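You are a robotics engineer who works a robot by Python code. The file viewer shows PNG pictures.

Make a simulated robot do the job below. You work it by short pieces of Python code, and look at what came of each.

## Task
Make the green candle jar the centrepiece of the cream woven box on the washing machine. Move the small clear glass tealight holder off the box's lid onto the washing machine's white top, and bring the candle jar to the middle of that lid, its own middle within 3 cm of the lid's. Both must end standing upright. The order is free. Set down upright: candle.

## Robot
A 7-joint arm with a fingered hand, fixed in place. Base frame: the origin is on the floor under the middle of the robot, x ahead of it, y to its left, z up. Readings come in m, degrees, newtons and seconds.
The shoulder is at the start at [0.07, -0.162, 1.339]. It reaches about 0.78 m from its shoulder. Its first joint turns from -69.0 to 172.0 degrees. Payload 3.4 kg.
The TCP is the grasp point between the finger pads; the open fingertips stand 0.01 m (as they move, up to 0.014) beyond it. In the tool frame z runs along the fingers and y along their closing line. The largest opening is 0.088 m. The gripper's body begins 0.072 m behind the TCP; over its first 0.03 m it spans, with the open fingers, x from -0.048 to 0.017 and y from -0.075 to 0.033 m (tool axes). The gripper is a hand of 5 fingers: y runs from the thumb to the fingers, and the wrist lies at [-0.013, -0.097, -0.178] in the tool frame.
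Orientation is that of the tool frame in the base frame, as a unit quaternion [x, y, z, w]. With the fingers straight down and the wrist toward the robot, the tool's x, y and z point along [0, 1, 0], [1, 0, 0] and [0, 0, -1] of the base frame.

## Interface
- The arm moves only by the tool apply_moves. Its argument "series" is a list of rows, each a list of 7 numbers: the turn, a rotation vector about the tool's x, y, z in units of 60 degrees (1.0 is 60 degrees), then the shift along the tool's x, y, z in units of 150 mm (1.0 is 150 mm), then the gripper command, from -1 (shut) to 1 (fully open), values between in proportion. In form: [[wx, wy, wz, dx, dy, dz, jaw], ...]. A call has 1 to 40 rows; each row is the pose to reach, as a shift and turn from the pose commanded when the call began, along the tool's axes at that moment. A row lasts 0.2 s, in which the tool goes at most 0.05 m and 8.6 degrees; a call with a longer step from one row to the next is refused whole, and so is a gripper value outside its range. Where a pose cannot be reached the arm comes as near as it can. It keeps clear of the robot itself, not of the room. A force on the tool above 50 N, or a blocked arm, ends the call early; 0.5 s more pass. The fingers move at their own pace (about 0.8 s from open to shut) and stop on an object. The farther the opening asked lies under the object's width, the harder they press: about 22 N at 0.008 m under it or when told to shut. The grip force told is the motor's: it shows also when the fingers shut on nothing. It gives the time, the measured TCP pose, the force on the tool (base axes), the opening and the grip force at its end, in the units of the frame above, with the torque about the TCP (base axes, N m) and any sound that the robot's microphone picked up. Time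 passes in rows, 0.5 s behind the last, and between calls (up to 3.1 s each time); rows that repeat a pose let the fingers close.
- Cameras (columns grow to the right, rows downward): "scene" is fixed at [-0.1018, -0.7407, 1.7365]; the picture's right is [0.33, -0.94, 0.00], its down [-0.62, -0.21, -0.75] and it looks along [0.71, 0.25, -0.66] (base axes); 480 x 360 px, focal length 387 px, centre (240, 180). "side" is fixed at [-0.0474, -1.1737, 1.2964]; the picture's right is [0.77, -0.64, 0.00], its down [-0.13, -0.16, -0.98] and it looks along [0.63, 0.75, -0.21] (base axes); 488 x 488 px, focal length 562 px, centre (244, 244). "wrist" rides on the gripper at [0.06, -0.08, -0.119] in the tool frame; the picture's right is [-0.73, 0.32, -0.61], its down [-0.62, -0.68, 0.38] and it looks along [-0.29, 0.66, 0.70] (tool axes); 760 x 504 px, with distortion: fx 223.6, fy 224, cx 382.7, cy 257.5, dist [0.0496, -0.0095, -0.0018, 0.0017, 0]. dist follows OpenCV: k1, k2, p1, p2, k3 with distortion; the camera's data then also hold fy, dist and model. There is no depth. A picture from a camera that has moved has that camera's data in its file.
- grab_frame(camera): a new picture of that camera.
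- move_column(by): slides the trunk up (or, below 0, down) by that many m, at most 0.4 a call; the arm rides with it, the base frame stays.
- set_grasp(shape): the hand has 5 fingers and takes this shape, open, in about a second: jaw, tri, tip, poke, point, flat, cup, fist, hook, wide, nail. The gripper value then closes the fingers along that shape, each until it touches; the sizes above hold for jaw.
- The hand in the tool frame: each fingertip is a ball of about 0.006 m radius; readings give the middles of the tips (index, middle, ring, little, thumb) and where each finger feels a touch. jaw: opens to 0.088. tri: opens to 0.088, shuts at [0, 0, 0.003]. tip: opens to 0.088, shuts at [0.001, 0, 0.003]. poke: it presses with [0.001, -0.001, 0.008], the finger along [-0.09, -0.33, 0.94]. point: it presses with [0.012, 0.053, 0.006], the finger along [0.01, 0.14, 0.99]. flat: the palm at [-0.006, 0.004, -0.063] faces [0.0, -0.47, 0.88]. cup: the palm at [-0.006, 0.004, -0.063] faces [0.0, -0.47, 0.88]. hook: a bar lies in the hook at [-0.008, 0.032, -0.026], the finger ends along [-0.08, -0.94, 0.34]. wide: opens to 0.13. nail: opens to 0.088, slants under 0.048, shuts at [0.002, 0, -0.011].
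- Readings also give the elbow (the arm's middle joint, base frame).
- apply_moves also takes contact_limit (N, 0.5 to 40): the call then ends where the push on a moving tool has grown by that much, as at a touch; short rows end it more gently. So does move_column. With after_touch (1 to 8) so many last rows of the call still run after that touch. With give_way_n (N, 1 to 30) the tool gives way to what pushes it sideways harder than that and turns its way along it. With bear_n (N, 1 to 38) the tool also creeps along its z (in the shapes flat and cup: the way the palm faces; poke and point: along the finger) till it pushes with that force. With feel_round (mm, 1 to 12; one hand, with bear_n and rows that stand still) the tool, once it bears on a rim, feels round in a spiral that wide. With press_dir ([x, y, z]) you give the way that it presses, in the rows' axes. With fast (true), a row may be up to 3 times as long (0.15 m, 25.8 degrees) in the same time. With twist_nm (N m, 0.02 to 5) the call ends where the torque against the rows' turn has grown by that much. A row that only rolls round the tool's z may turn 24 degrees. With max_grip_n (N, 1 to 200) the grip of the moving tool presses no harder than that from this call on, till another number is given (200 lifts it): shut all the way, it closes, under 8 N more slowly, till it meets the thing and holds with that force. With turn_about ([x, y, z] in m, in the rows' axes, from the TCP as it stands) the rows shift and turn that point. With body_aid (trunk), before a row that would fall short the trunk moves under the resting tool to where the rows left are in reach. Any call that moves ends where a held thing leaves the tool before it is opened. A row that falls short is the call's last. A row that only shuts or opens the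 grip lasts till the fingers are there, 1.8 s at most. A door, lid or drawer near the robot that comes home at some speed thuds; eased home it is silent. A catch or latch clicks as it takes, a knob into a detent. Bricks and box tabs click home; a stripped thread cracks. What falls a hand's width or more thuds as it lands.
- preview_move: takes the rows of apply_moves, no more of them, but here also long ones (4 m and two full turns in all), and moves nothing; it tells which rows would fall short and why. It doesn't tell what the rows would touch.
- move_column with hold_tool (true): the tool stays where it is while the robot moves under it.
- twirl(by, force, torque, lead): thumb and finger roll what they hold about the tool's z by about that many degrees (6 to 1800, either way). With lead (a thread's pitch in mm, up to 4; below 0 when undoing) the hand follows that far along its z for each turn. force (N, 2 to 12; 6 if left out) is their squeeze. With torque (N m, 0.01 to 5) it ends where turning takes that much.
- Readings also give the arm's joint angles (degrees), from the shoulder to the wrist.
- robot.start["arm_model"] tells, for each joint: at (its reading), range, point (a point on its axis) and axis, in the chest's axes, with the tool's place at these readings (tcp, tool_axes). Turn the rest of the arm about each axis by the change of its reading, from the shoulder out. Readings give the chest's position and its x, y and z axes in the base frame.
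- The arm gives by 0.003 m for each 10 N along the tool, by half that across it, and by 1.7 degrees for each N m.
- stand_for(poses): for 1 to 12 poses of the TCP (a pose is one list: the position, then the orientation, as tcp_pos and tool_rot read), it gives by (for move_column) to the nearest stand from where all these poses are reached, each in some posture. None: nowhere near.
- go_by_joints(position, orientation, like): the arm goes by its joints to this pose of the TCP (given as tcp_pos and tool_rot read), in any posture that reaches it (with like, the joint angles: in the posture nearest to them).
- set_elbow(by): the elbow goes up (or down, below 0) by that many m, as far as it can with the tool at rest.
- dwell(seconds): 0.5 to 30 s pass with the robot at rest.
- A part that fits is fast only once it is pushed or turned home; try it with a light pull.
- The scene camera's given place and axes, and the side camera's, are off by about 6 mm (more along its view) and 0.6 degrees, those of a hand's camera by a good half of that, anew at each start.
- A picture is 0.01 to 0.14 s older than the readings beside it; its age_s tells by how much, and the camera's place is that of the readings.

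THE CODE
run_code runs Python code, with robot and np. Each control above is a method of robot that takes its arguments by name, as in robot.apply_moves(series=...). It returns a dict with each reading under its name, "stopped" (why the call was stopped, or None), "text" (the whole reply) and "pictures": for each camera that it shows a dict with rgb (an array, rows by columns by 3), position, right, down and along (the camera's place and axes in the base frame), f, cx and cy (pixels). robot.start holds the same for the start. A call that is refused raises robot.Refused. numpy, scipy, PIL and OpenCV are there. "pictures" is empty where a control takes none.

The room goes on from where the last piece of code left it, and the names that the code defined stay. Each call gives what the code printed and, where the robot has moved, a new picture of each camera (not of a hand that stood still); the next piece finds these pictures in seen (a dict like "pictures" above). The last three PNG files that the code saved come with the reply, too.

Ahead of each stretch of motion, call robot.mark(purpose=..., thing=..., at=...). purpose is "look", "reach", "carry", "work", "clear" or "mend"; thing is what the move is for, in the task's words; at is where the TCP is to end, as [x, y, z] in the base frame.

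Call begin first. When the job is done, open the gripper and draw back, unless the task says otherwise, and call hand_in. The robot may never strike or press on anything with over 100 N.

Request:
begin()

```text
The code runs in /workdir/runs/start0.
time: 0.0
tcp_pos: [0.2642, -0.3717, 1.3622]
tool_rot: [0.708, 0.707, 0.0, 0.001]
wrist_force: [-0.4, 0.1, 1.0]
wrist_torque: [0.0, 0.0, 0.03]
width: 0.0876
grasp_force: 0.0
shape: jaw
fingertips: [[0.0047, 0.0491, 0.0019], [-0.0091, 0.0503, 0.0033], [-0.0232, 0.0498, 0.0001], [-0.0364, 0.0485, -0.0162], [-0.0008, -0.0496, 0.0009]]
joint angles: [64.3, 124.7, -29.3, 125.7, 116.7, -74.9, 15.1]
elbow: [-0.0674, -0.4269, 1.4307]
trunk travel left (down, up): [-0.825, 0.115]
chest position: [-0.0009, -0.0037, 1.3377]
chest axes: [[1.0, 0.0002, 0.0007], [-0.0002, 1.0, 0.0023], [-0.0007, -0.0023, 1.0]]
at 0 s; pictures: scene, wrist, side
```

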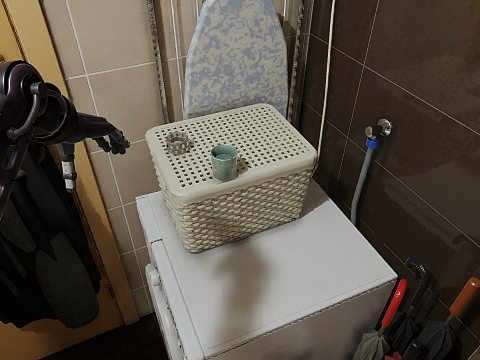

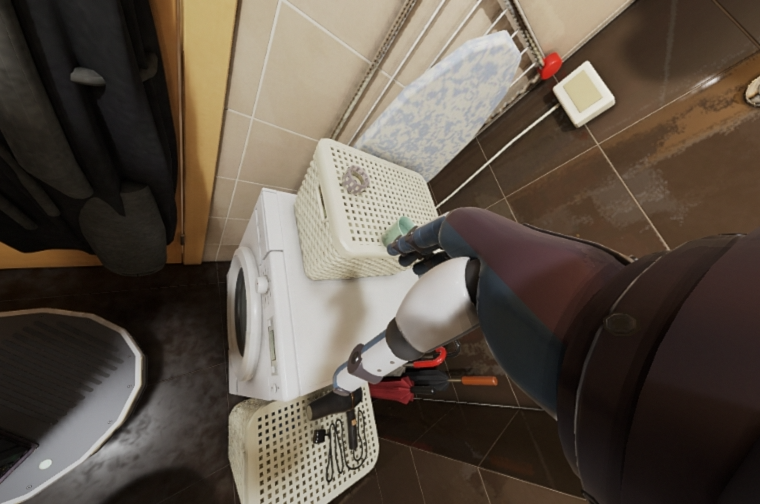

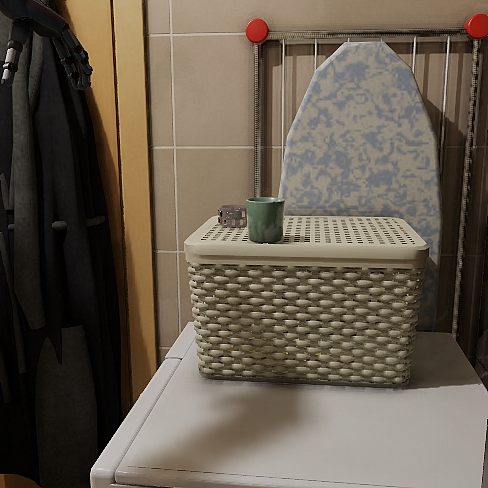

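```python
from PIL import Image
import cv2, os
print(robot.start.keys())
print(robot.start['arm_model'])
P0=robot.start['pictures']
for k,v in P0.items():
    print(k,{a:(b if a!='rgb' else b.shape) for a,b in v.items()})
def crop(pic,box,s,name):
    im=Image.fromarray(pic['rgb'] if isinstance(pic,dict) else pic).crop(box)
    im=im.resize((im.width*s,im.height*s),Image.BICUBIC); im.save(name)
crop(P0['scene'],(130,85,330,265),5,'a.png')
crop(P0['side'],(170,170,440,400),4,'b.png')
crop(P0['wrist'],(280,120,460,300),5,'c.png')
```

```text
dict_keys(['stopped', 'text', 'time', 'tcp_pos', 'tool_rot', 'wrist_force', 'wrist_torque', 'width', 'grasp_force', 'shape', 'fingertips', 'joint angles', 'elbow', 'trunk travel left (down, up)', 'chest position', 'chest axes', 'pictures', 'arm_model'])
{'at': [64.27, 124.68, -29.31, 125.66, 116.72, -74.93, 15.14], 'range': [[-66.0, 170.0], [-23.0, 147.0], [-147.0, 147.0], [2.0, 144.0], [-164.0, 164.0], [-81.0, 81.0], [-172.0, 172.0]], 'point': [[0.0709, -0.092, 0.0002], [0.0709, -0.1585, 0.0003], [0.0234, -0.2347, 0.0234], [-0.0662, -0.4203, 0.0948], [0.0095, -0.4228, 0.14], [0.1695, -0.3777, 0.2023], [0.2026, -0.3779, 0.1584]], 'axis': [[0.0, -1.0, 0.0023], [-0.4348, -0.0021, -0.9005], [-0.5124, -0.8218, 0.2493], [-0.4329, 0.4979, 0.7514], [0.9013, 0.254, 0.351], [0.209, -0.9645, 0.1612], [0.6008, -0.0034, -0.7994]], 'slides': [False, False, False, False, False, False, False], 'tcp': [0.2662, -0.3658, 0.0243], 'tool_axes': [[-0.0002, 1.0, -0.0044], [1.0, 0.0002, -0.0013], [-0.0013, -0.0044, -1.0]]}
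scene {'position': array([-0.1018, -0.7407,  1.7365]), 'right': array([ 0.3272, -0.9449,  0.    ]), 'down': array([-0.6204, -0.2149, -0.7543]), 'along': array([ 0.7127,  0.2468, -0.6566]), 'f': 386.7, 'cx': 240.0, 'cy': 180.0, 'age_s': 0.039, 'rgb': (360, 480, 3)}
wrist {'position': array([ 0.1849, -0.3127,  1.4792]), 'right': array([ 0.3229, -0.7265,  0.6066]), 'down': array([-0.6804, -0.6237, -0.3847]), 'along': array([ 0.6579, -0.2885, -0.6958]), 'f': 223.6, 'cx': 382.7, 'cy': 257.5, 'fy': 224.0, 'dist': array([ 0.0496, -0.0095, -0.0018,  0.0017,  0.    ]), 'model': 'radial', 'age_s': 0.036, 'rgb': (504, 760, 3)}
side {'position': array([-0.0474, -1.1737,  1.2964]), 'right': array([ 0.7685, -0.6399,  0.    ]), 'down': array([-0.1326, -0.1592, -0.9783]), 'along': array([ 0.626 ,  0.7518, -0.2072]), 'f': 561.7, 'cx': 244.0, 'cy': 244.0, 'age_s': 0.047, 'rgb': (488, 488, 3)}
at 0 s; pictures: a.png, b.png, c.png
```

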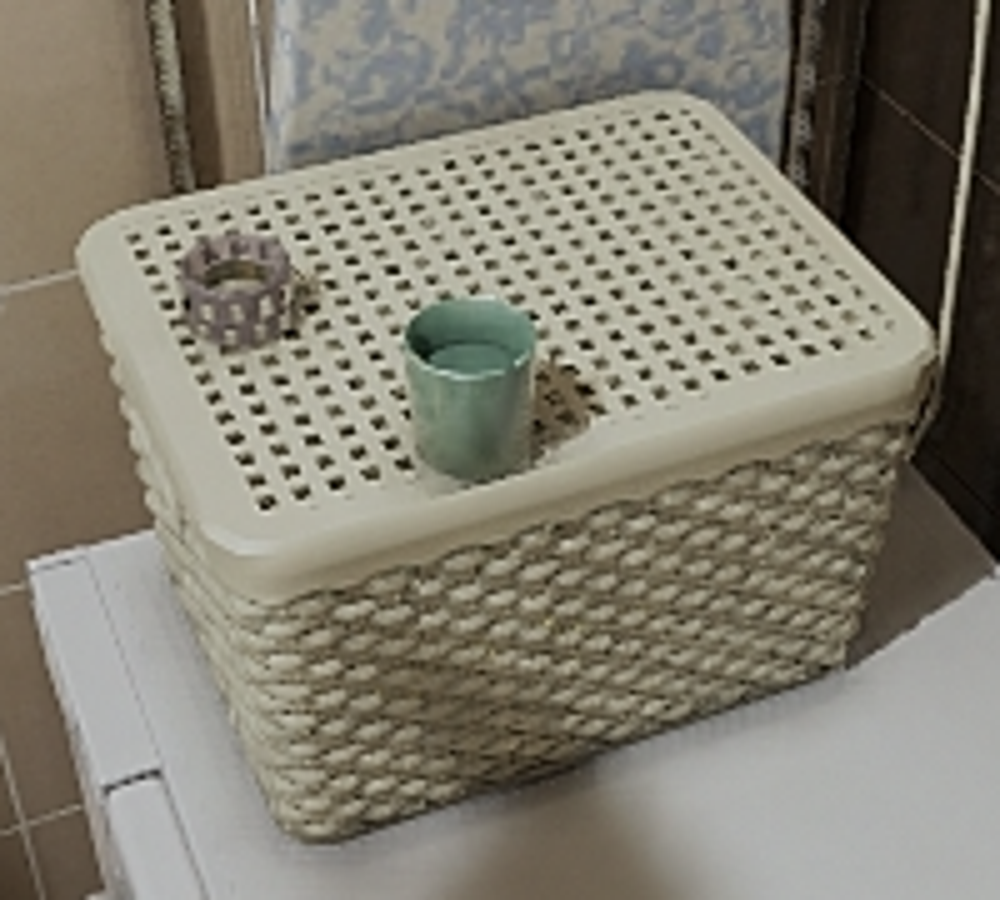

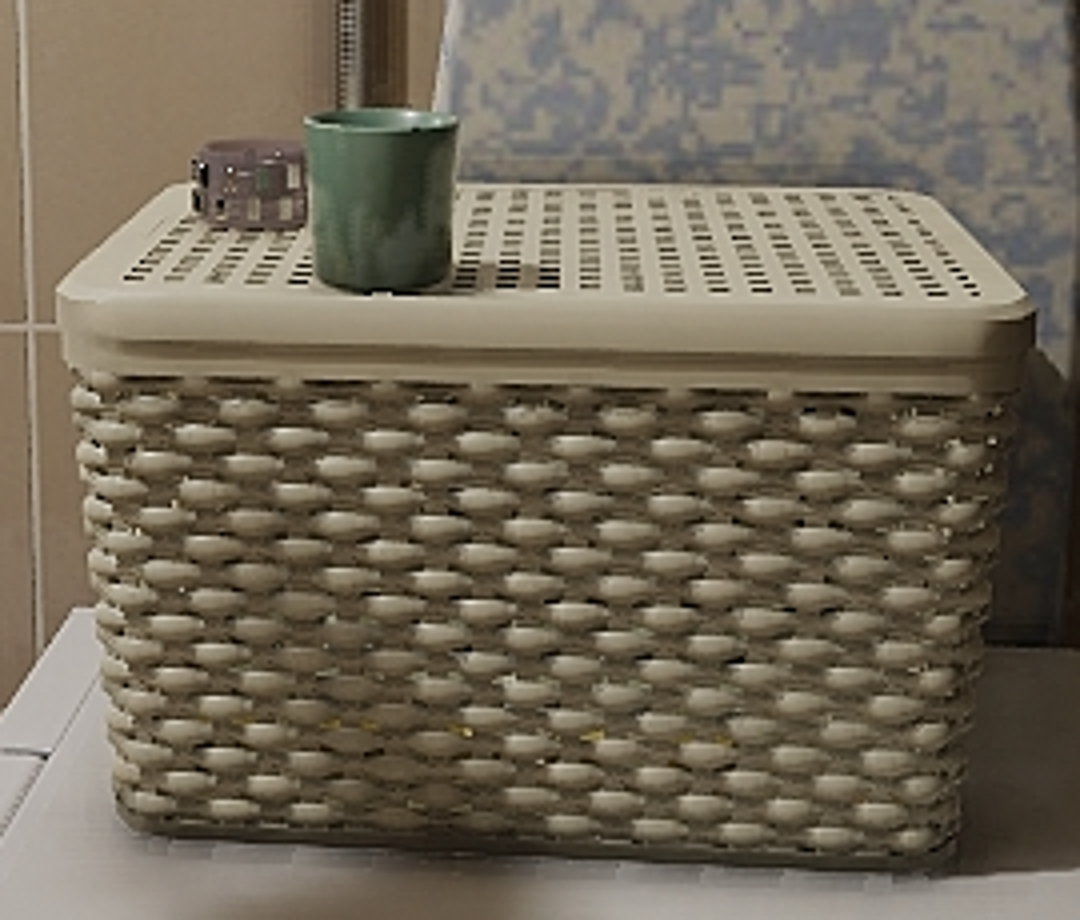

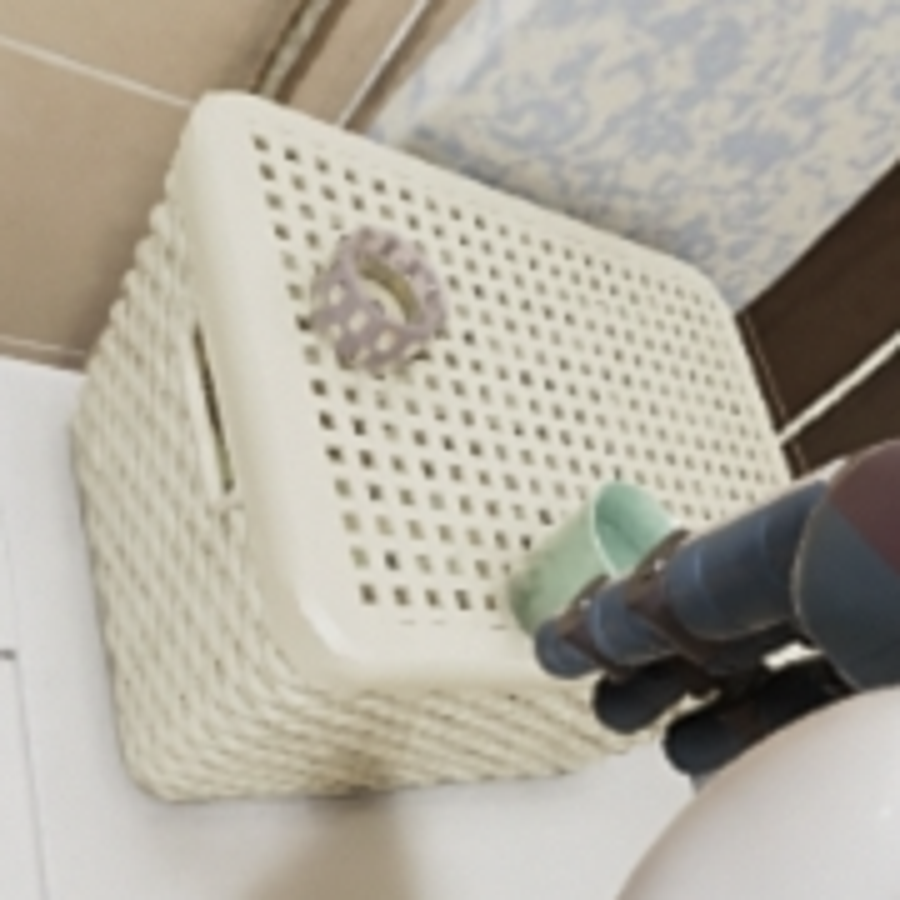

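```python
def ray(p,uv):
    if 'dist' in p:
        K=np.array([[p['f'],0,p['cx']],[0,p['fy'],p['cy']],[0,0,1]])
        x,y=cv2.undistortPoints(np.array([[uv]],float),K,np.array(p['dist'],float))[0,0]
    else:
        x=(uv[0]-p['cx'])/p['f'];y=(uv[1]-p['cy'])/p['f']
    d=x*np.array(p['right'])+y*np.array(p['down'])+np.array(p['along'])
    return np.array(p['position']),d/np.linalg.norm(d)
def proj(p,X):
    X=np.atleast_2d(X)-p['position']
    c=np.stack([X@p['right'],X@p['down'],X@p['along']],1)
    if 'dist' in p:
        K=np.array([[p['f'],0,p['cx']],[0,p['fy'],p['cy']],[0,0,1]])
        return cv2.projectPoints(c,np.zeros(3),np.zeros(3),K,np.array(p['dist'],float))[0][:,0]
    return c[:,:2]/c[:,2:]*p['f']+[p['cx'],p['cy']]
def tri(obs):
    A=np.zeros((3,3));b=np.zeros(3)
    for p,uv in obs:
        o,d=ray(p,uv);M=np.eye(3)-np.outer(d,d);A+=M;b+=M@o
    X=np.linalg.solve(A,b)
    return X.round(4),[ (proj(p,X)[0]-uv).round(1) for p,uv in obs]
def onz(p,uv,z):
    o,d=ray(p,uv);return o+d*(z-o[2])/d[2]
S=lambda u,v:(P0['scene'],(130+u/5,85+v/5))
D=lambda u,v:(P0['side'],(170+u/4,170+v/4))
W=lambda u,v:(P0['wrist'],(280+u/5,120+v/5))
print('jar top',tri([S(471,338),D(381,120)]))
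print('holder top',tri([S(236,263),D(250,148),W(388,278)]))
print('FL',tri([S(266,503),D(131,275),W(369,595)]))
print('BL',tri([S(133,238),W(260,143)]))
print('FR',tri([S(886,325),D(973,293)]))
print('BR',tri([S(691,112),D(895,198)]))
print('machine seam',tri([S(160,772),D(47,755),W(13,655)]))
print('machine back-left corner',tri([S(28,562),D(77,607)]))
crop(P0['scene'],(120,170,420,360),4,'a.png')
crop(P0['side'],(80,300,488,488),3,'b.png')
crop(P0['wrist'],(210,170,450,420),4,'c.png')
```

```text
jar top (array([ 0.5959, -0.4584,  1.1703]), [array([-0. ,  0.1]), array([ 0.1, -0. ])])
holder top (array([ 0.6531, -0.3009,  1.1391]), [array([0. , 0.6]), array([ 1.4, -1.9]), array([-1.4,  0.5])])
FL (array([ 0.5196, -0.3815,  1.1039]), [array([1.2, 0.3]), array([ 0.9, -2.1]), array([-2.2,  0.4])])
BL (array([ 0.6869, -0.2175,  1.1198]), [array([ 0. , -0.8]), array([-0.5,  0.9])])
FR (array([ 0.7749, -0.6356,  1.0974]), [array([ 0.6, -0.5]), array([-1. ,  0.7])])
BR (array([ 0.9526, -0.4709,  1.0998]), [array([-0. ,  0.1]), array([ 0.1, -0. ])])
machine seam (array([ 0.5405, -0.2738,  0.8359]), [array([1.3, 0.6]), array([ 1.1, -1.8]), array([-2. ,  0.1])])
machine back-left corner (array([ 0.6797, -0.0945,  0.83  ]), [array([-0.2,  0.3]), array([ 0.4, -0.3])])
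at 0 s; pictures: a.png, b.png, c.png
```

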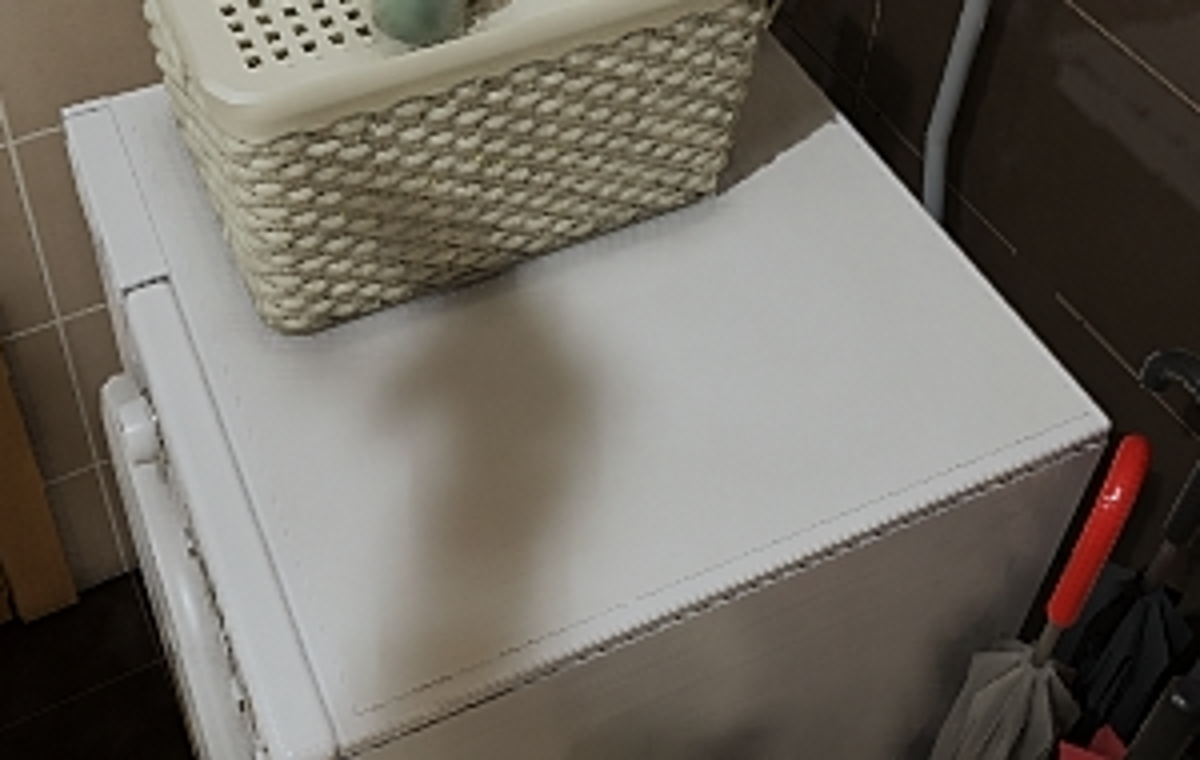

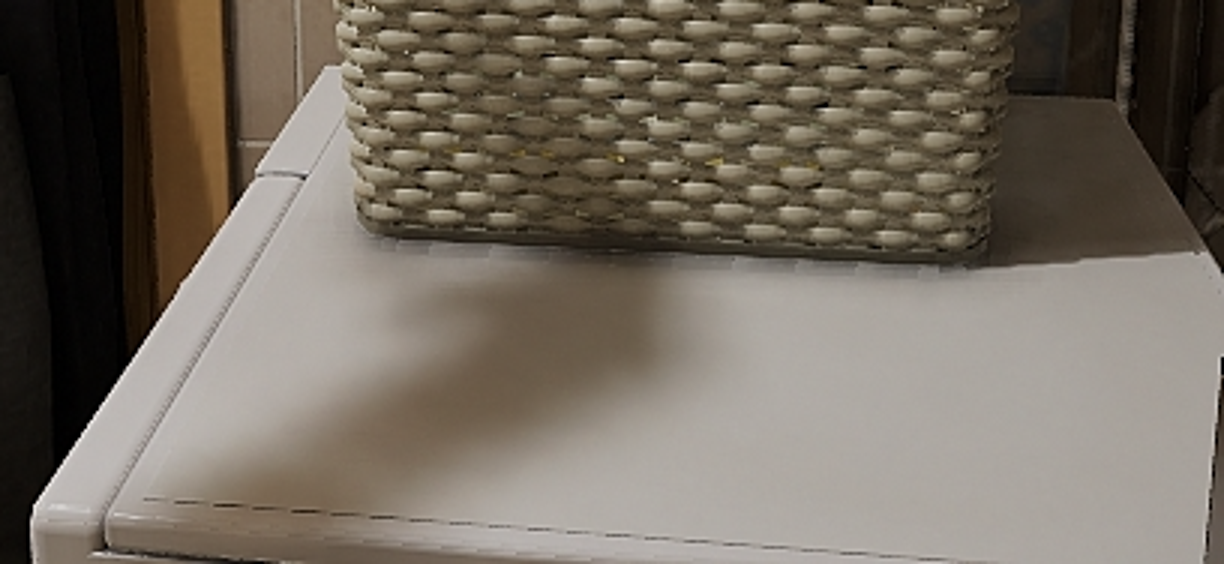

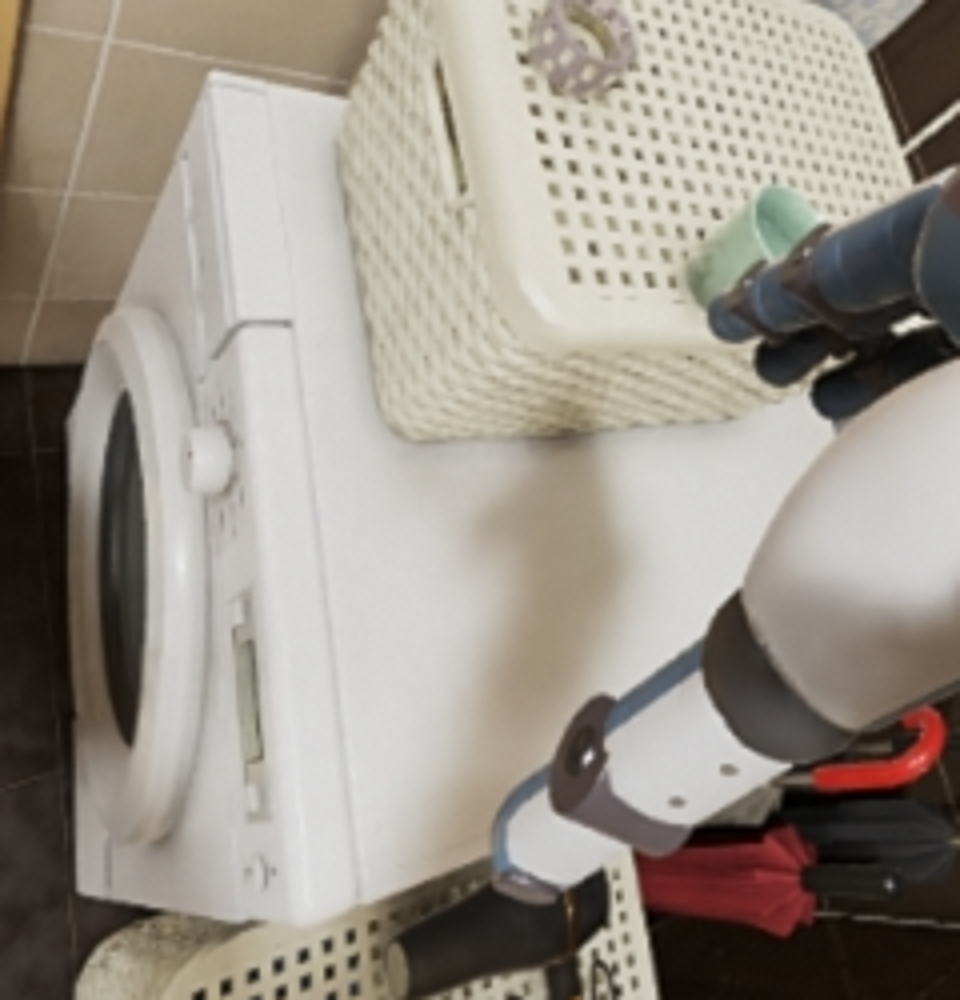

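```python
def crop2(pic,box,s,name,pts=None,gamma=1.0):
    a=pic['rgb']; a=(255*(a/255.)**gamma).astype(np.uint8)
    im=Image.fromarray(a).crop(box)
    im=im.resize((im.width*s,im.height*s),Image.BICUBIC)
    a=np.array(im)
    if pts is not None:
        for q in proj(pic,np.array(pts,float)):
            cv2.circle(a,(int(round((q[0]-box[0])*s)),int(round((q[1]-box[1])*s))),2,(255,0,0),-1)
    if name: Image.fromarray(a).save(name)
    return a
from scipy.spatial.transform import Rotation as Rot
R0=Rot.from_quat(robot.start['tool_rot']); p0=np.array(robot.start['tcp_pos'])
tips=p0+R0.apply(robot.start['fingertips'])
crop2(P0['scene'],(140,110,260,200),10,'a.png',gamma=.8)
crop2(P0['side'],(180,185,300,255),10,'b.png',gamma=.8)
a=crop2(P0['scene'],(50,110,150,205),6,None,tips,.55)
b=crop2(P0['side'],(0,10,100,105),6,None,tips,.55)
Image.fromarray(np.hstack([a,b])).save('c.png')
```

```text
at 0 s; pictures: a.png, b.png, c.png
```

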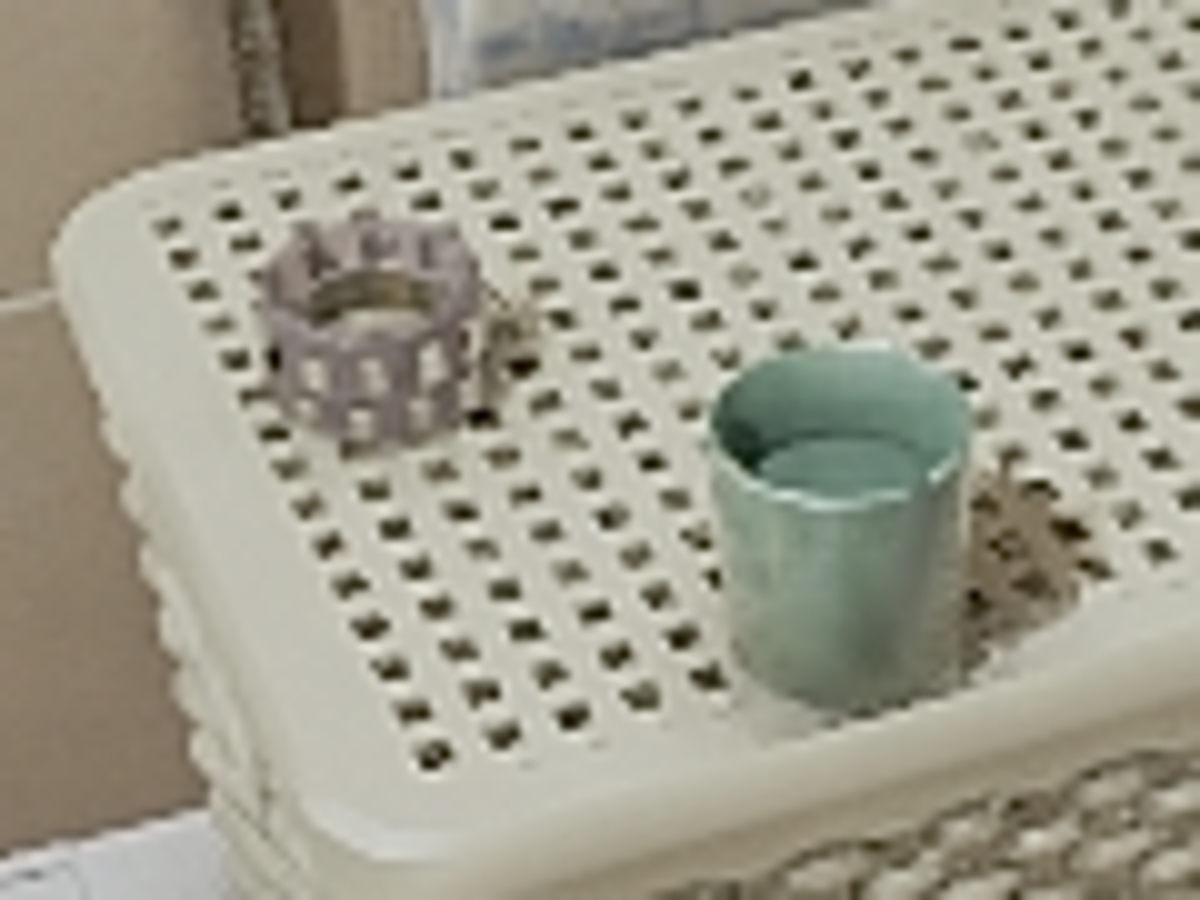

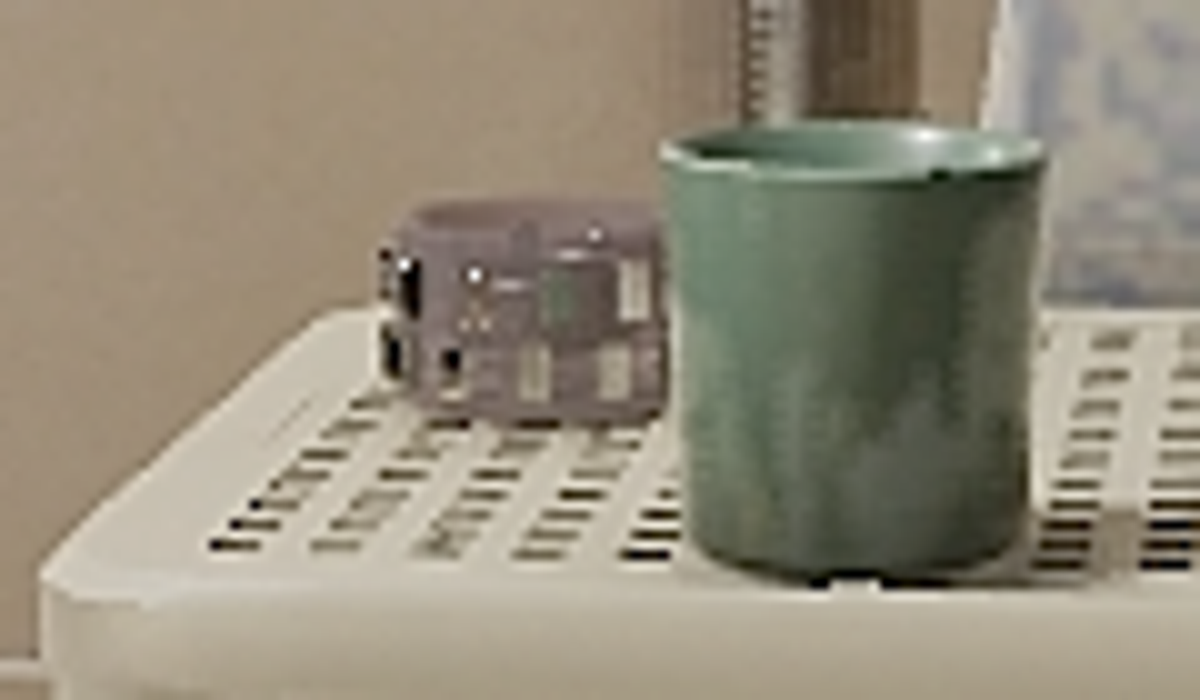

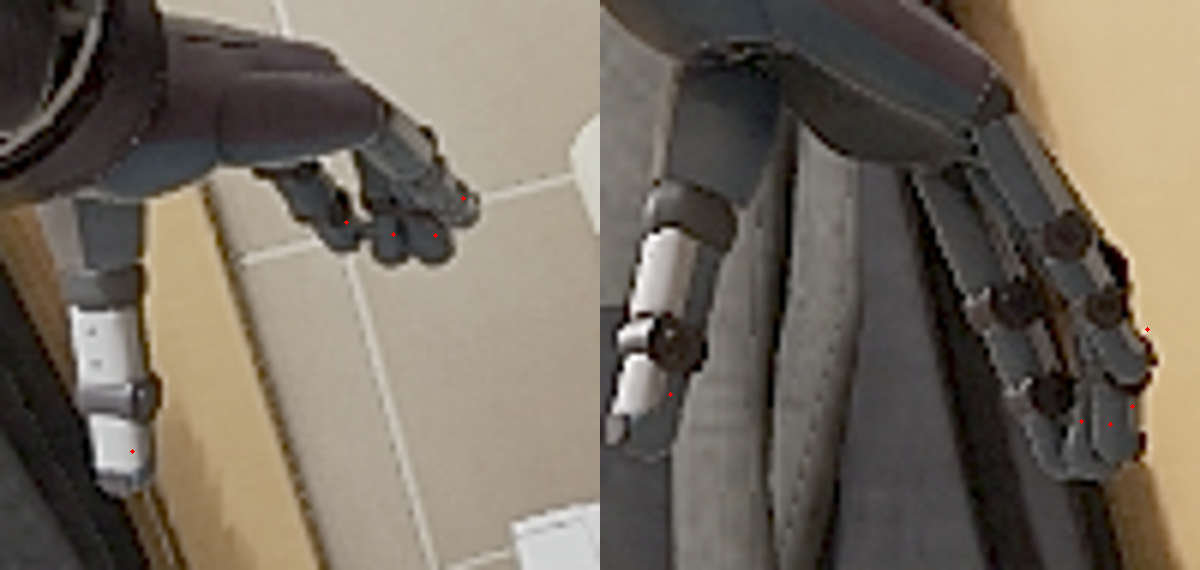

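```python
from scipy.optimize import least_squares
from scipy import ndimage as ndi
def rect(pic,corners,name=None,NX=21,NY=14,s=40):
    # corners: FL,FR,BR,BL pixel
    n=[ray(pic,c)[1] for c in corners]
    nn=np.array([[d@pic['right']/(d@pic['along']),d@pic['down']/(d@pic['along'])] for d in n],np.float32)
    g=np.array([[0,0],[NX-1,0],[NX-1,NY-1],[0,NY-1]],np.float32)
    H=cv2.getPerspectiveTransform(g,nn)
    xs,ys=np.meshgrid(np.arange(-3*s,(NX+2)*s)/s,np.arange((NY+2)*s,-3*s,-1)/s)
    q=cv2.perspectiveTransform(np.stack([xs,ys],-1).astype(np.float32),H).reshape(-1,2)
    X=pic['position']+q[:,:1]*pic['right']+q[:,1:]*pic['down']+pic['along']
    uv=proj(pic,X).reshape(xs.shape+(2,)).astype(np.float32)-0.5
    out=cv2.remap(pic['rgb'],uv[...,0],uv[...,1],cv2.INTER_CUBIC)
    if name: Image.fromarray(out).save(name)
    return H
Hs=rect(P0['scene'],[S(266,503)[1],S(886,325)[1],S(691,112)[1],S(133,238)[1]],'a.png')
crop2(P0['wrist'],(310,130,450,270),7,'b.png',gamma=1.5)
crop2(P0['side'],(300,205,440,260),9,'c.png',gamma=.8)
```

```text
at 0 s; pictures: a.png, b.png, c.png
```

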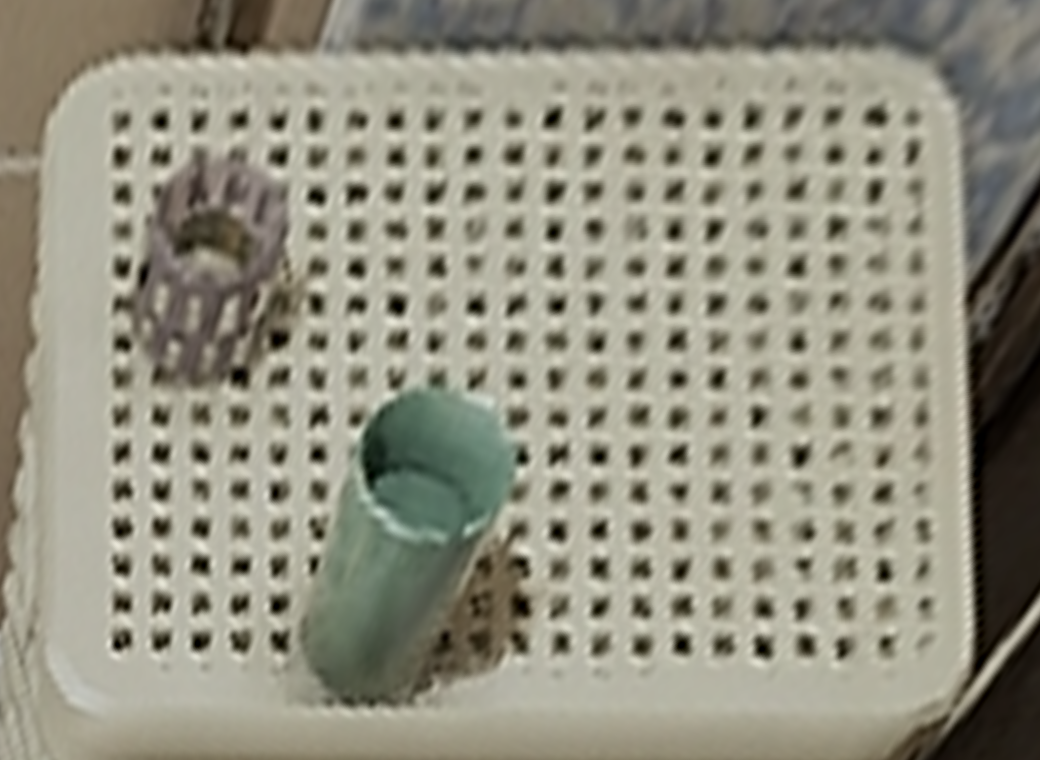

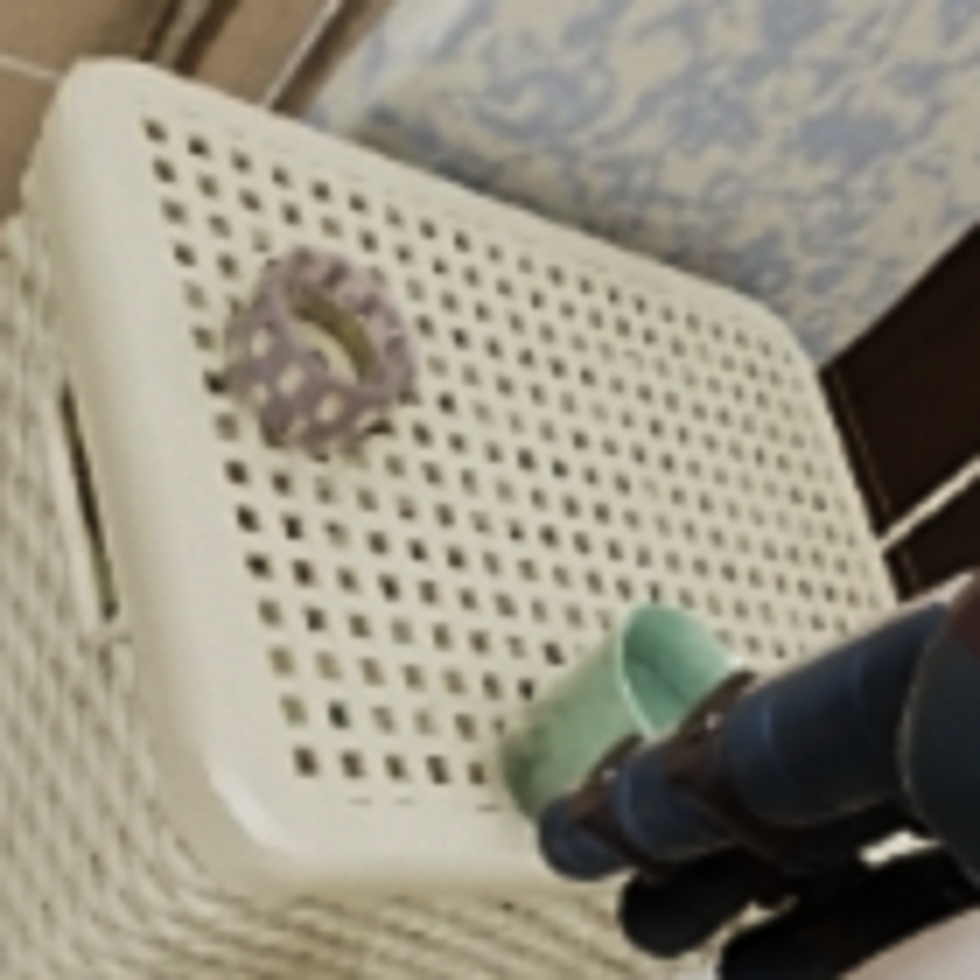

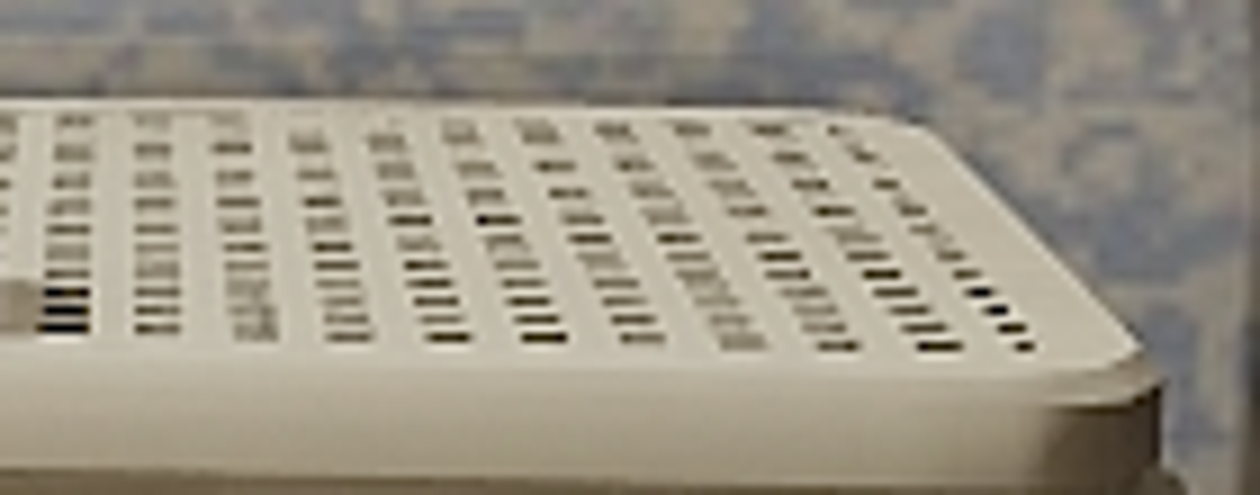

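```python
def adj(p,x):
    q=dict(p); R=Rot.from_rotvec(x[3:6])
    q['position']=np.array(p['position'])+x[:3]
    for k in('right','down','along'): q[k]=R.apply(p[k])
    return q
def fromrect(u,v):
    g=np.array([[[u/40-3,16-v/40]]],np.float32); n=cv2.perspectiveTransform(g,Hs)[0,0]
    return (n[0]*386.7+240,n[1]*386.7+180)
s10=lambda u,v:(140+u/10,110+v/10)
w7=lambda u,v:(310+u/7,130+v/7)
d10=lambda u,v:(180+u/10,185+v/10)
d9=lambda u,v:(300+u/9,205+v/9)
gobs=[('scene',g,s10(*uv)) for g,uv in {(0,0):(433,755),(1,0):(502,736),(2,0):(572,716),(4,0):(709,678),(0,14):(168,225),(1,14):(228,212),(11,14):(800,80),(16,14):(1066,20),(0,7):(288,468)}.items()]
gobs+=[('scene',(19,0),fromrect(884,645)),('scene',(19,14),fromrect(877,117)),('scene',(16,0),fromrect(763,645)),('scene',(17,5),fromrect(801,455))]
gobs+=[('wrist',g,w7(*uv)) for g,uv in {(0,0):(307,763),(1,0):(352,765),(3,0):(437,770),(4,0):(478,773),(0,14):(154,130),(1,14):(198,146),(4,14):(320,190),(8,14):(461,241),(0,5):(247,518)}.items()]
gobs+=[('side',g,d10(*uv)) for g,uv in {(0,0):(236,545),(1,0):(336,547),(3,0):(540,553),(4,0):(645,555)}.items()]
gobs+=[('side',g,d9(*uv)) for g,uv in {(19,0):(938,346),(18,0):(838,346),(15,0):(544,337),(14,0):(447,337),(19,14):(768,127)}.items()]
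fs=lambda u,v:(50+u/6,110+v/6); fd=lambda u,v:((u-600)/6,10+v/6)
tobs=[('scene',tips[4],fs(123,472)),('scene',tips[0],fs(342,233)),('scene',tips[1],fs(390,248)),('scene',tips[2],fs(433,247)),('scene',tips[3],fs(463,208)),
('side',tips[4],fd(642,432)),('side',tips[3],fd(1127,365)),('side',tips[2],fd(1118,442)),('side',tips[1],fd(1085,460))]
s4=lambda u,v:(120+u/4,170+v/4); d3=lambda u,v:(80+u/3,300+v/3); w4=lambda u,v:(210+u/4,170+v/4)
mobs=[[('scene',s4(168,277)),('side',d3(305,175)),('wrist',w4(292,323))],
      [('scene',s4(63,110)),('side',d3(325,66)),('wrist',w4(209,72))],
      [('scene',s4(355,714)),('side',d3(143,498))]]
def grid(x,g):
    c,s=np.cos(x[3]),np.sin(x[3]); a,b=g[0]*x[4],g[1]*x[5]
    return np.array([x[0]+c*a-s*b,x[1]+s*a+c*b,x[2]])
def res(x):
    C={'scene':adj(P0['scene'],x[0:6]),'side':adj(P0['side'],x[6:12]),'wrist':adj(P0['wrist'],x[12:18])}
    r=[x[0:3]/.005,x[3:6]/.007,x[6:9]/.005,x[9:12]/.007,x[12:15]/.003,x[15:18]/.004]
    for c,g,uv in gobs: r.append((proj(C[c],grid(x[18:24],g))[0]-uv)/.4)
    for c,X,uv in tobs: r.append((proj(C[c],X)[0]-uv)/1.5)
    for i,o in enumerate(mobs):
        X=np.r_[x[25+2*i:27+2*i],x[24]]
        for c,uv in o: r.append((proj(C[c],X)[0]-uv)/.7)
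    return np.concatenate(r)
x0=np.r_[np.zeros(18),.52,-.38,1.1,-.785,.018,.017,.835,.54,-.27,.68,-.09,.28,-.55]
sol=least_squares(res,x0,x_scale=.01); x=sol.x
print(x.round(4)); print(sol.fun.round(1)); 
print(np.sqrt(np.diag(np.linalg.inv(sol.jac.T@sol.jac))).round(4))
XB=x.copy()
C={'scene':adj(P0['scene'],x[0:6]),'side':adj(P0['side'],x[6:12]),'wrist':adj(P0['wrist'],x[12:18])}
print('jar top',tri([(C['scene'],s10(842,428)),(C['side'],d10(853,152))]))
print('holder top',tri([(C['scene'],s10(370,280)),(C['side'],d10(545,218)),(C['wrist'],w7(345,320))]))
```

```text
[-3.0000e-03 -1.2000e-03  6.0000e-03 -3.1000e-03 -2.6000e-03 -3.6000e-03
  2.9000e-03  6.3000e-03  3.8000e-03  6.4000e-03  1.5000e-03 -5.5000e-03
  5.0000e-04  1.3000e-03  8.0000e-04 -2.0000e-03  7.0000e-04  3.8000e-03
  5.2250e-01 -3.8230e-01  1.1079e+00 -8.2230e-01  1.8000e-02  1.8000e-02
  8.4840e-01  5.3830e-01 -2.7790e-01  6.7050e-01 -1.1010e-01  2.7600e-01
 -5.3690e-01]
[-0.6 -0.2  1.2 -0.4 -0.4 -0.5  0.6  1.3  0.8  0.9  0.2 -0.8  0.2  0.4
  0.3 -0.5  0.2  0.9  0.  -0.   0.2 -0.2 -0.1  0.  -0.4  0.   0.   0.3
  0.1  0.1  0.2  0.1  0.4 -0.3  0.4  0.1  1.4  0.  -1.2 -0.2  0.3 -0.
 -0.3 -0.1 -0.3 -0.5  0.1 -0.1  0.5  0.1  0.2 -0.1 -0.4  0.  -0.3  0.
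 -0.3  0.   0.  -0.1  0.2  0.3 -0.1  0.3  0.2  0.3  0.2 -0.3 -0.4 -0.3
 -0.5 -0.  -0.2 -0.6 -0.2  0.4 -0.2 -0.1  0.6  0.8  0.6 -0.9 -0.2  0.3
 -0.3 -0.1 -0.5  0.2 -0.7  0.5  0.5 -0.1  0.  -0.2 -0.6 -0.2  0.6 -0.2
 -0.3 -0.1  0.2 -0.5  0.   0.5 -0.6  0.4  0.3 -0.2  0.2  0.1 -0.4 -0.1
  0.2  0.4]
[0.0025 0.0028 0.0026 0.0033 0.0024 0.0032 0.003  0.0039 0.0023 0.0023
 0.0019 0.0033 0.0019 0.0022 0.002  0.0033 0.0028 0.0031 0.0021 0.002
 0.0018 0.0036 0.0001 0.0001 0.0034 0.003  0.0031 0.0039 0.004  0.0019
 0.0026]
jar top (array([ 0.5929, -0.4652,  1.179 ]), [array([ 0.1, -0. ]), array([-0.1,  0.1])])
holder top (array([ 0.6564, -0.3039,  1.1444]), [array([-0.2, -0.2]), array([-0.1,  0.4]), array([0.2, 0.1])])
at 0 s; pictures: none, as the robot has not moved
```

```python
ZL=XB[20]; ZM=XB[24]
def circ(c,r,z,n=48):
    t=np.linspace(0,2*np.pi,n,endpoint=False); return np.c_[c[0]+r*np.cos(t),c[1]+r*np.sin(t),np.full(n,z)]
J=np.array([.5929,-.4652]); Hc=np.array([.6564,-.3039])
pts=np.vstack([circ(J,.0335,1.179),circ(J,.030,ZL),circ(Hc,.031,1.1444),circ(Hc,.029,ZL)])
crop2(C['scene'],(140,110,260,200),10,'a.png',pts,.8)
crop2(C['side'],(180,185,300,255),10,'b.png',pts,.8)
# ortho view of the lid plane in lid coordinates
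def ortho(pic,z,org,ang,xr,yr,s=2000):
    xs,ys=np.meshgrid(np.arange(xr[0],xr[1],1/s),np.arange(yr[1],yr[0],-1/s))
    c,sn=np.cos(ang),np.sin(ang)
    X=np.stack([org[0]+c*xs-sn*ys,org[1]+sn*xs+c*ys,np.full(xs.shape,z)],-1).reshape(-1,3)
    uv=proj(pic,X).reshape(xs.shape+(2,)).astype(np.float32)-0.5
    return cv2.remap(pic['rgb'],uv[...,0],uv[...,1],cv2.INTER_CUBIC)
o=[ortho(C[k],ZL-.004,XB[18:20],XB[21],(-.07,.43),(-.07,.33),1200) for k in('scene','wrist','side')]
Image.fromarray(np.vstack([np.hstack(o[:2]),np.hstack([o[2],o[2]*0])])).save('c.png')
print([onz(C['scene'],s4(*q),ZM).round(3) for q in[(63,110),(355,714),(1108,425),(770,35),(300,335),(718,195)]])
```

```text
[array([ 0.672, -0.111,  0.848]), array([ 0.276, -0.538,  0.848]), array([ 0.631, -0.95 ,  0.848]), array([ 0.962, -0.652,  0.848]), array([ 0.521, -0.394,  0.848]), array([ 0.756, -0.65 ,  0.848])]
at 0 s; pictures: a.png, b.png, c.png
```

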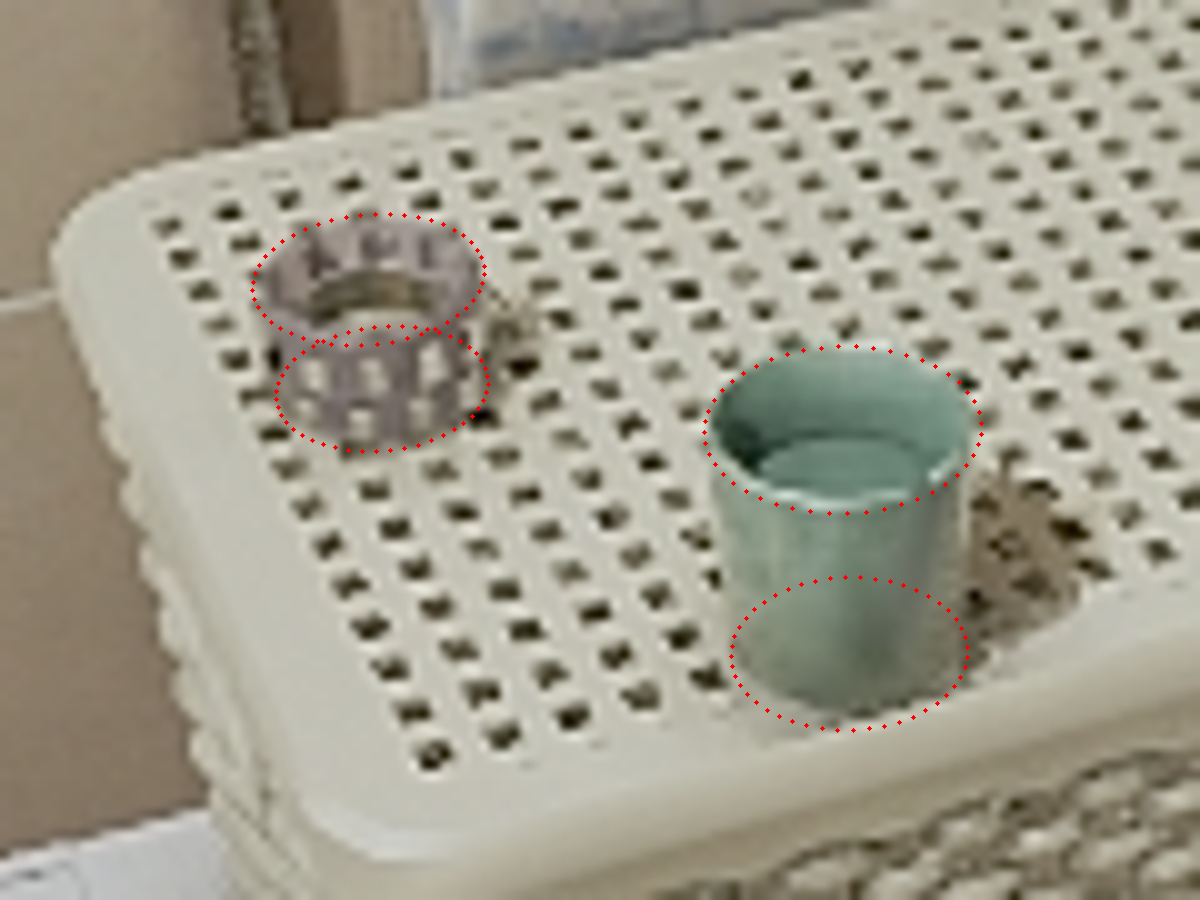

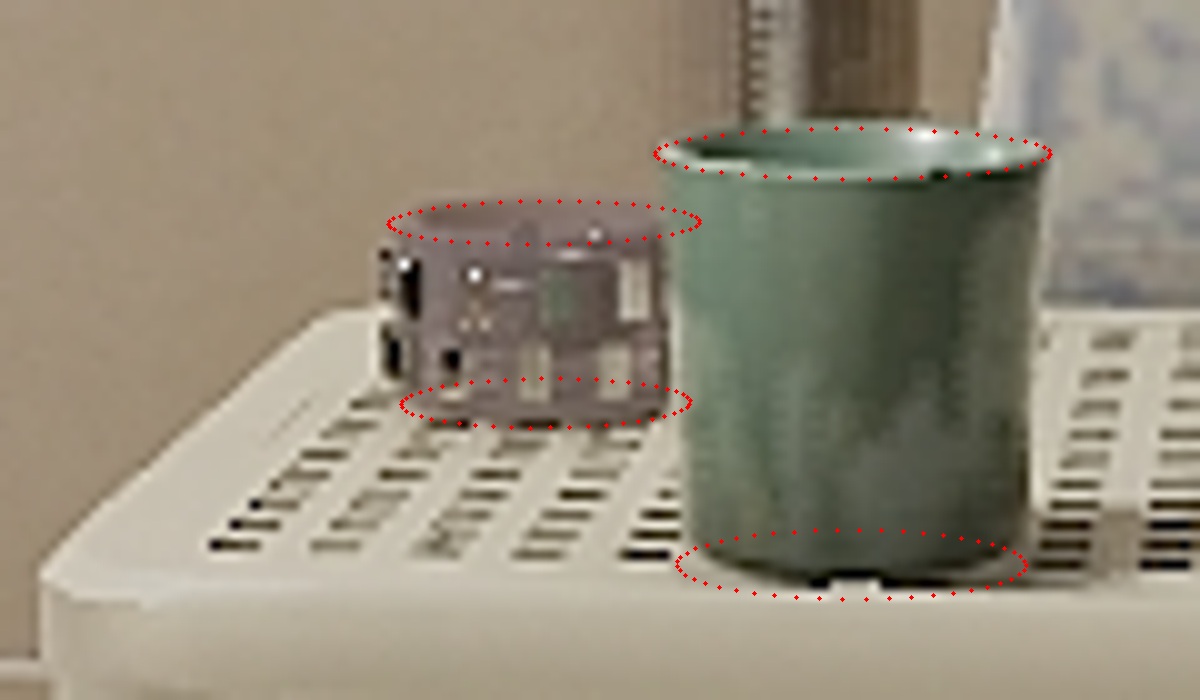

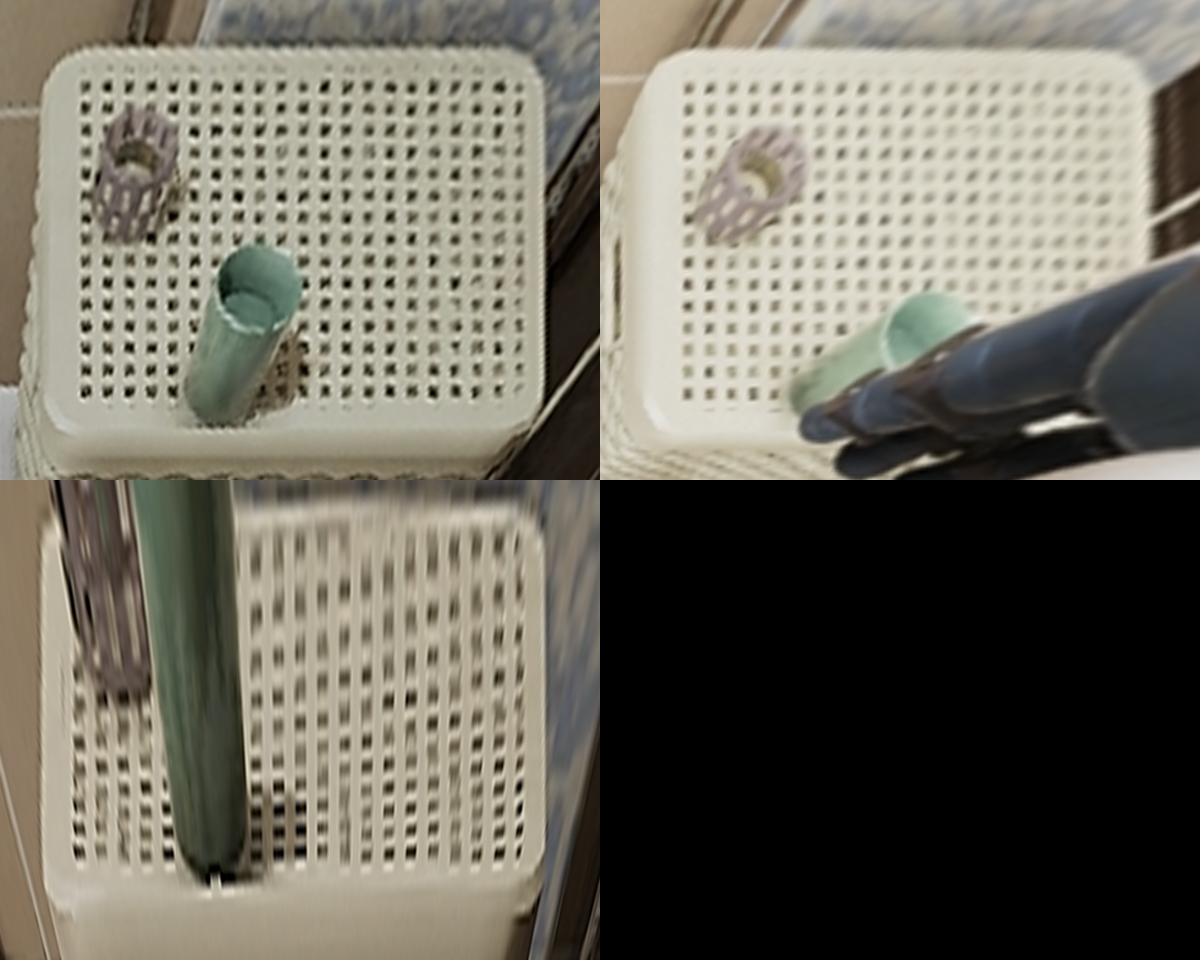

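```python
from scipy.spatial.transform import Slerp
from scipy.interpolate import CubicSpline, PchipInterpolator
U=np.array([np.cos(XB[21]),np.sin(XB[21])]); V=np.array([-U[1],U[0]])
lid=lambda u,v: XB[18:20]+u*U+v*V
MID=lid(.176,.130); PUT=lid(.06,-.165); print(MID,PUT)
def ori(yaz,phi=0):
    a=np.radians(yaz); y=np.array([np.cos(a),np.sin(a),0]); f=np.array([-y[1],y[0],0]); p=np.radians(phi)
    z=np.sin(p)*f+np.array([0,0,-np.cos(p)]); return Rot.from_matrix(np.c_[np.cross(y,z),y,z])
last=robot.start
def cur(): return np.array(last['tcp_pos']),Rot.from_quat(last['tool_rot'])
def rows(poses,base=None):
    p,R=base or cur()
    return [list(map(float,np.r_[(R.inv()*Q).as_rotvec()/np.radians(60),R.inv().apply(np.array(q)-p)/.15,g])) for q,Q,g in poses]
plan=[(np.r_[Hc,1.21],ori(-15),1),(np.r_[Hc,1.125],ori(-15),1),(np.r_[Hc,1.18],ori(-15),0),([.50,-.39,1.19],ori(-30),0),(np.r_[PUT,1.10],ori(-50),0),(np.r_[PUT,.865],ori(-50),0),(np.r_[PUT,1.0],ori(-50),1),
 ([.46,-.50,1.18],ori(-80,45),1),([.52,-.47,1.20],ori(-85,60),1),(np.r_[J,1.155],ori(-85,60),1),(np.r_[J,1.185],ori(-85,60),0),(np.r_[MID,1.185],ori(-80,60),0),(np.r_[MID,1.155],ori(-80,60),0),([.65,-.44,1.22],ori(-80,60),1)]
r=robot.preview_move(series=rows(plan)); print(r['text'])
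print(robot.stand_for(poses=[list(map(float,np.r_[q,Q.as_quat()])) for q,Q,g in plan[:12]])['text'])
```

```text
[ 0.73754848 -0.42282307] [ 0.44245349 -0.5385812 ]
would fall short: row 2, 6, 7 (row 2: joint 1, 2 at its end (1 is at the shoulder); short by 0.009 m and 0.0 degrees; another posture of the arm reaches the last pose; with body_aid the robot looks for a place from which the rows are in reach)
fingertips at the last pose, as now bent (base frame): [[0.664, -0.486, 1.222], [0.658, -0.488, 1.21], [0.648, -0.49, 1.199], [0.628, -0.491, 1.196], [0.643, -0.389, 1.219]]
by: -0.1
at 0 s; pictures: scene, wrist, side
```

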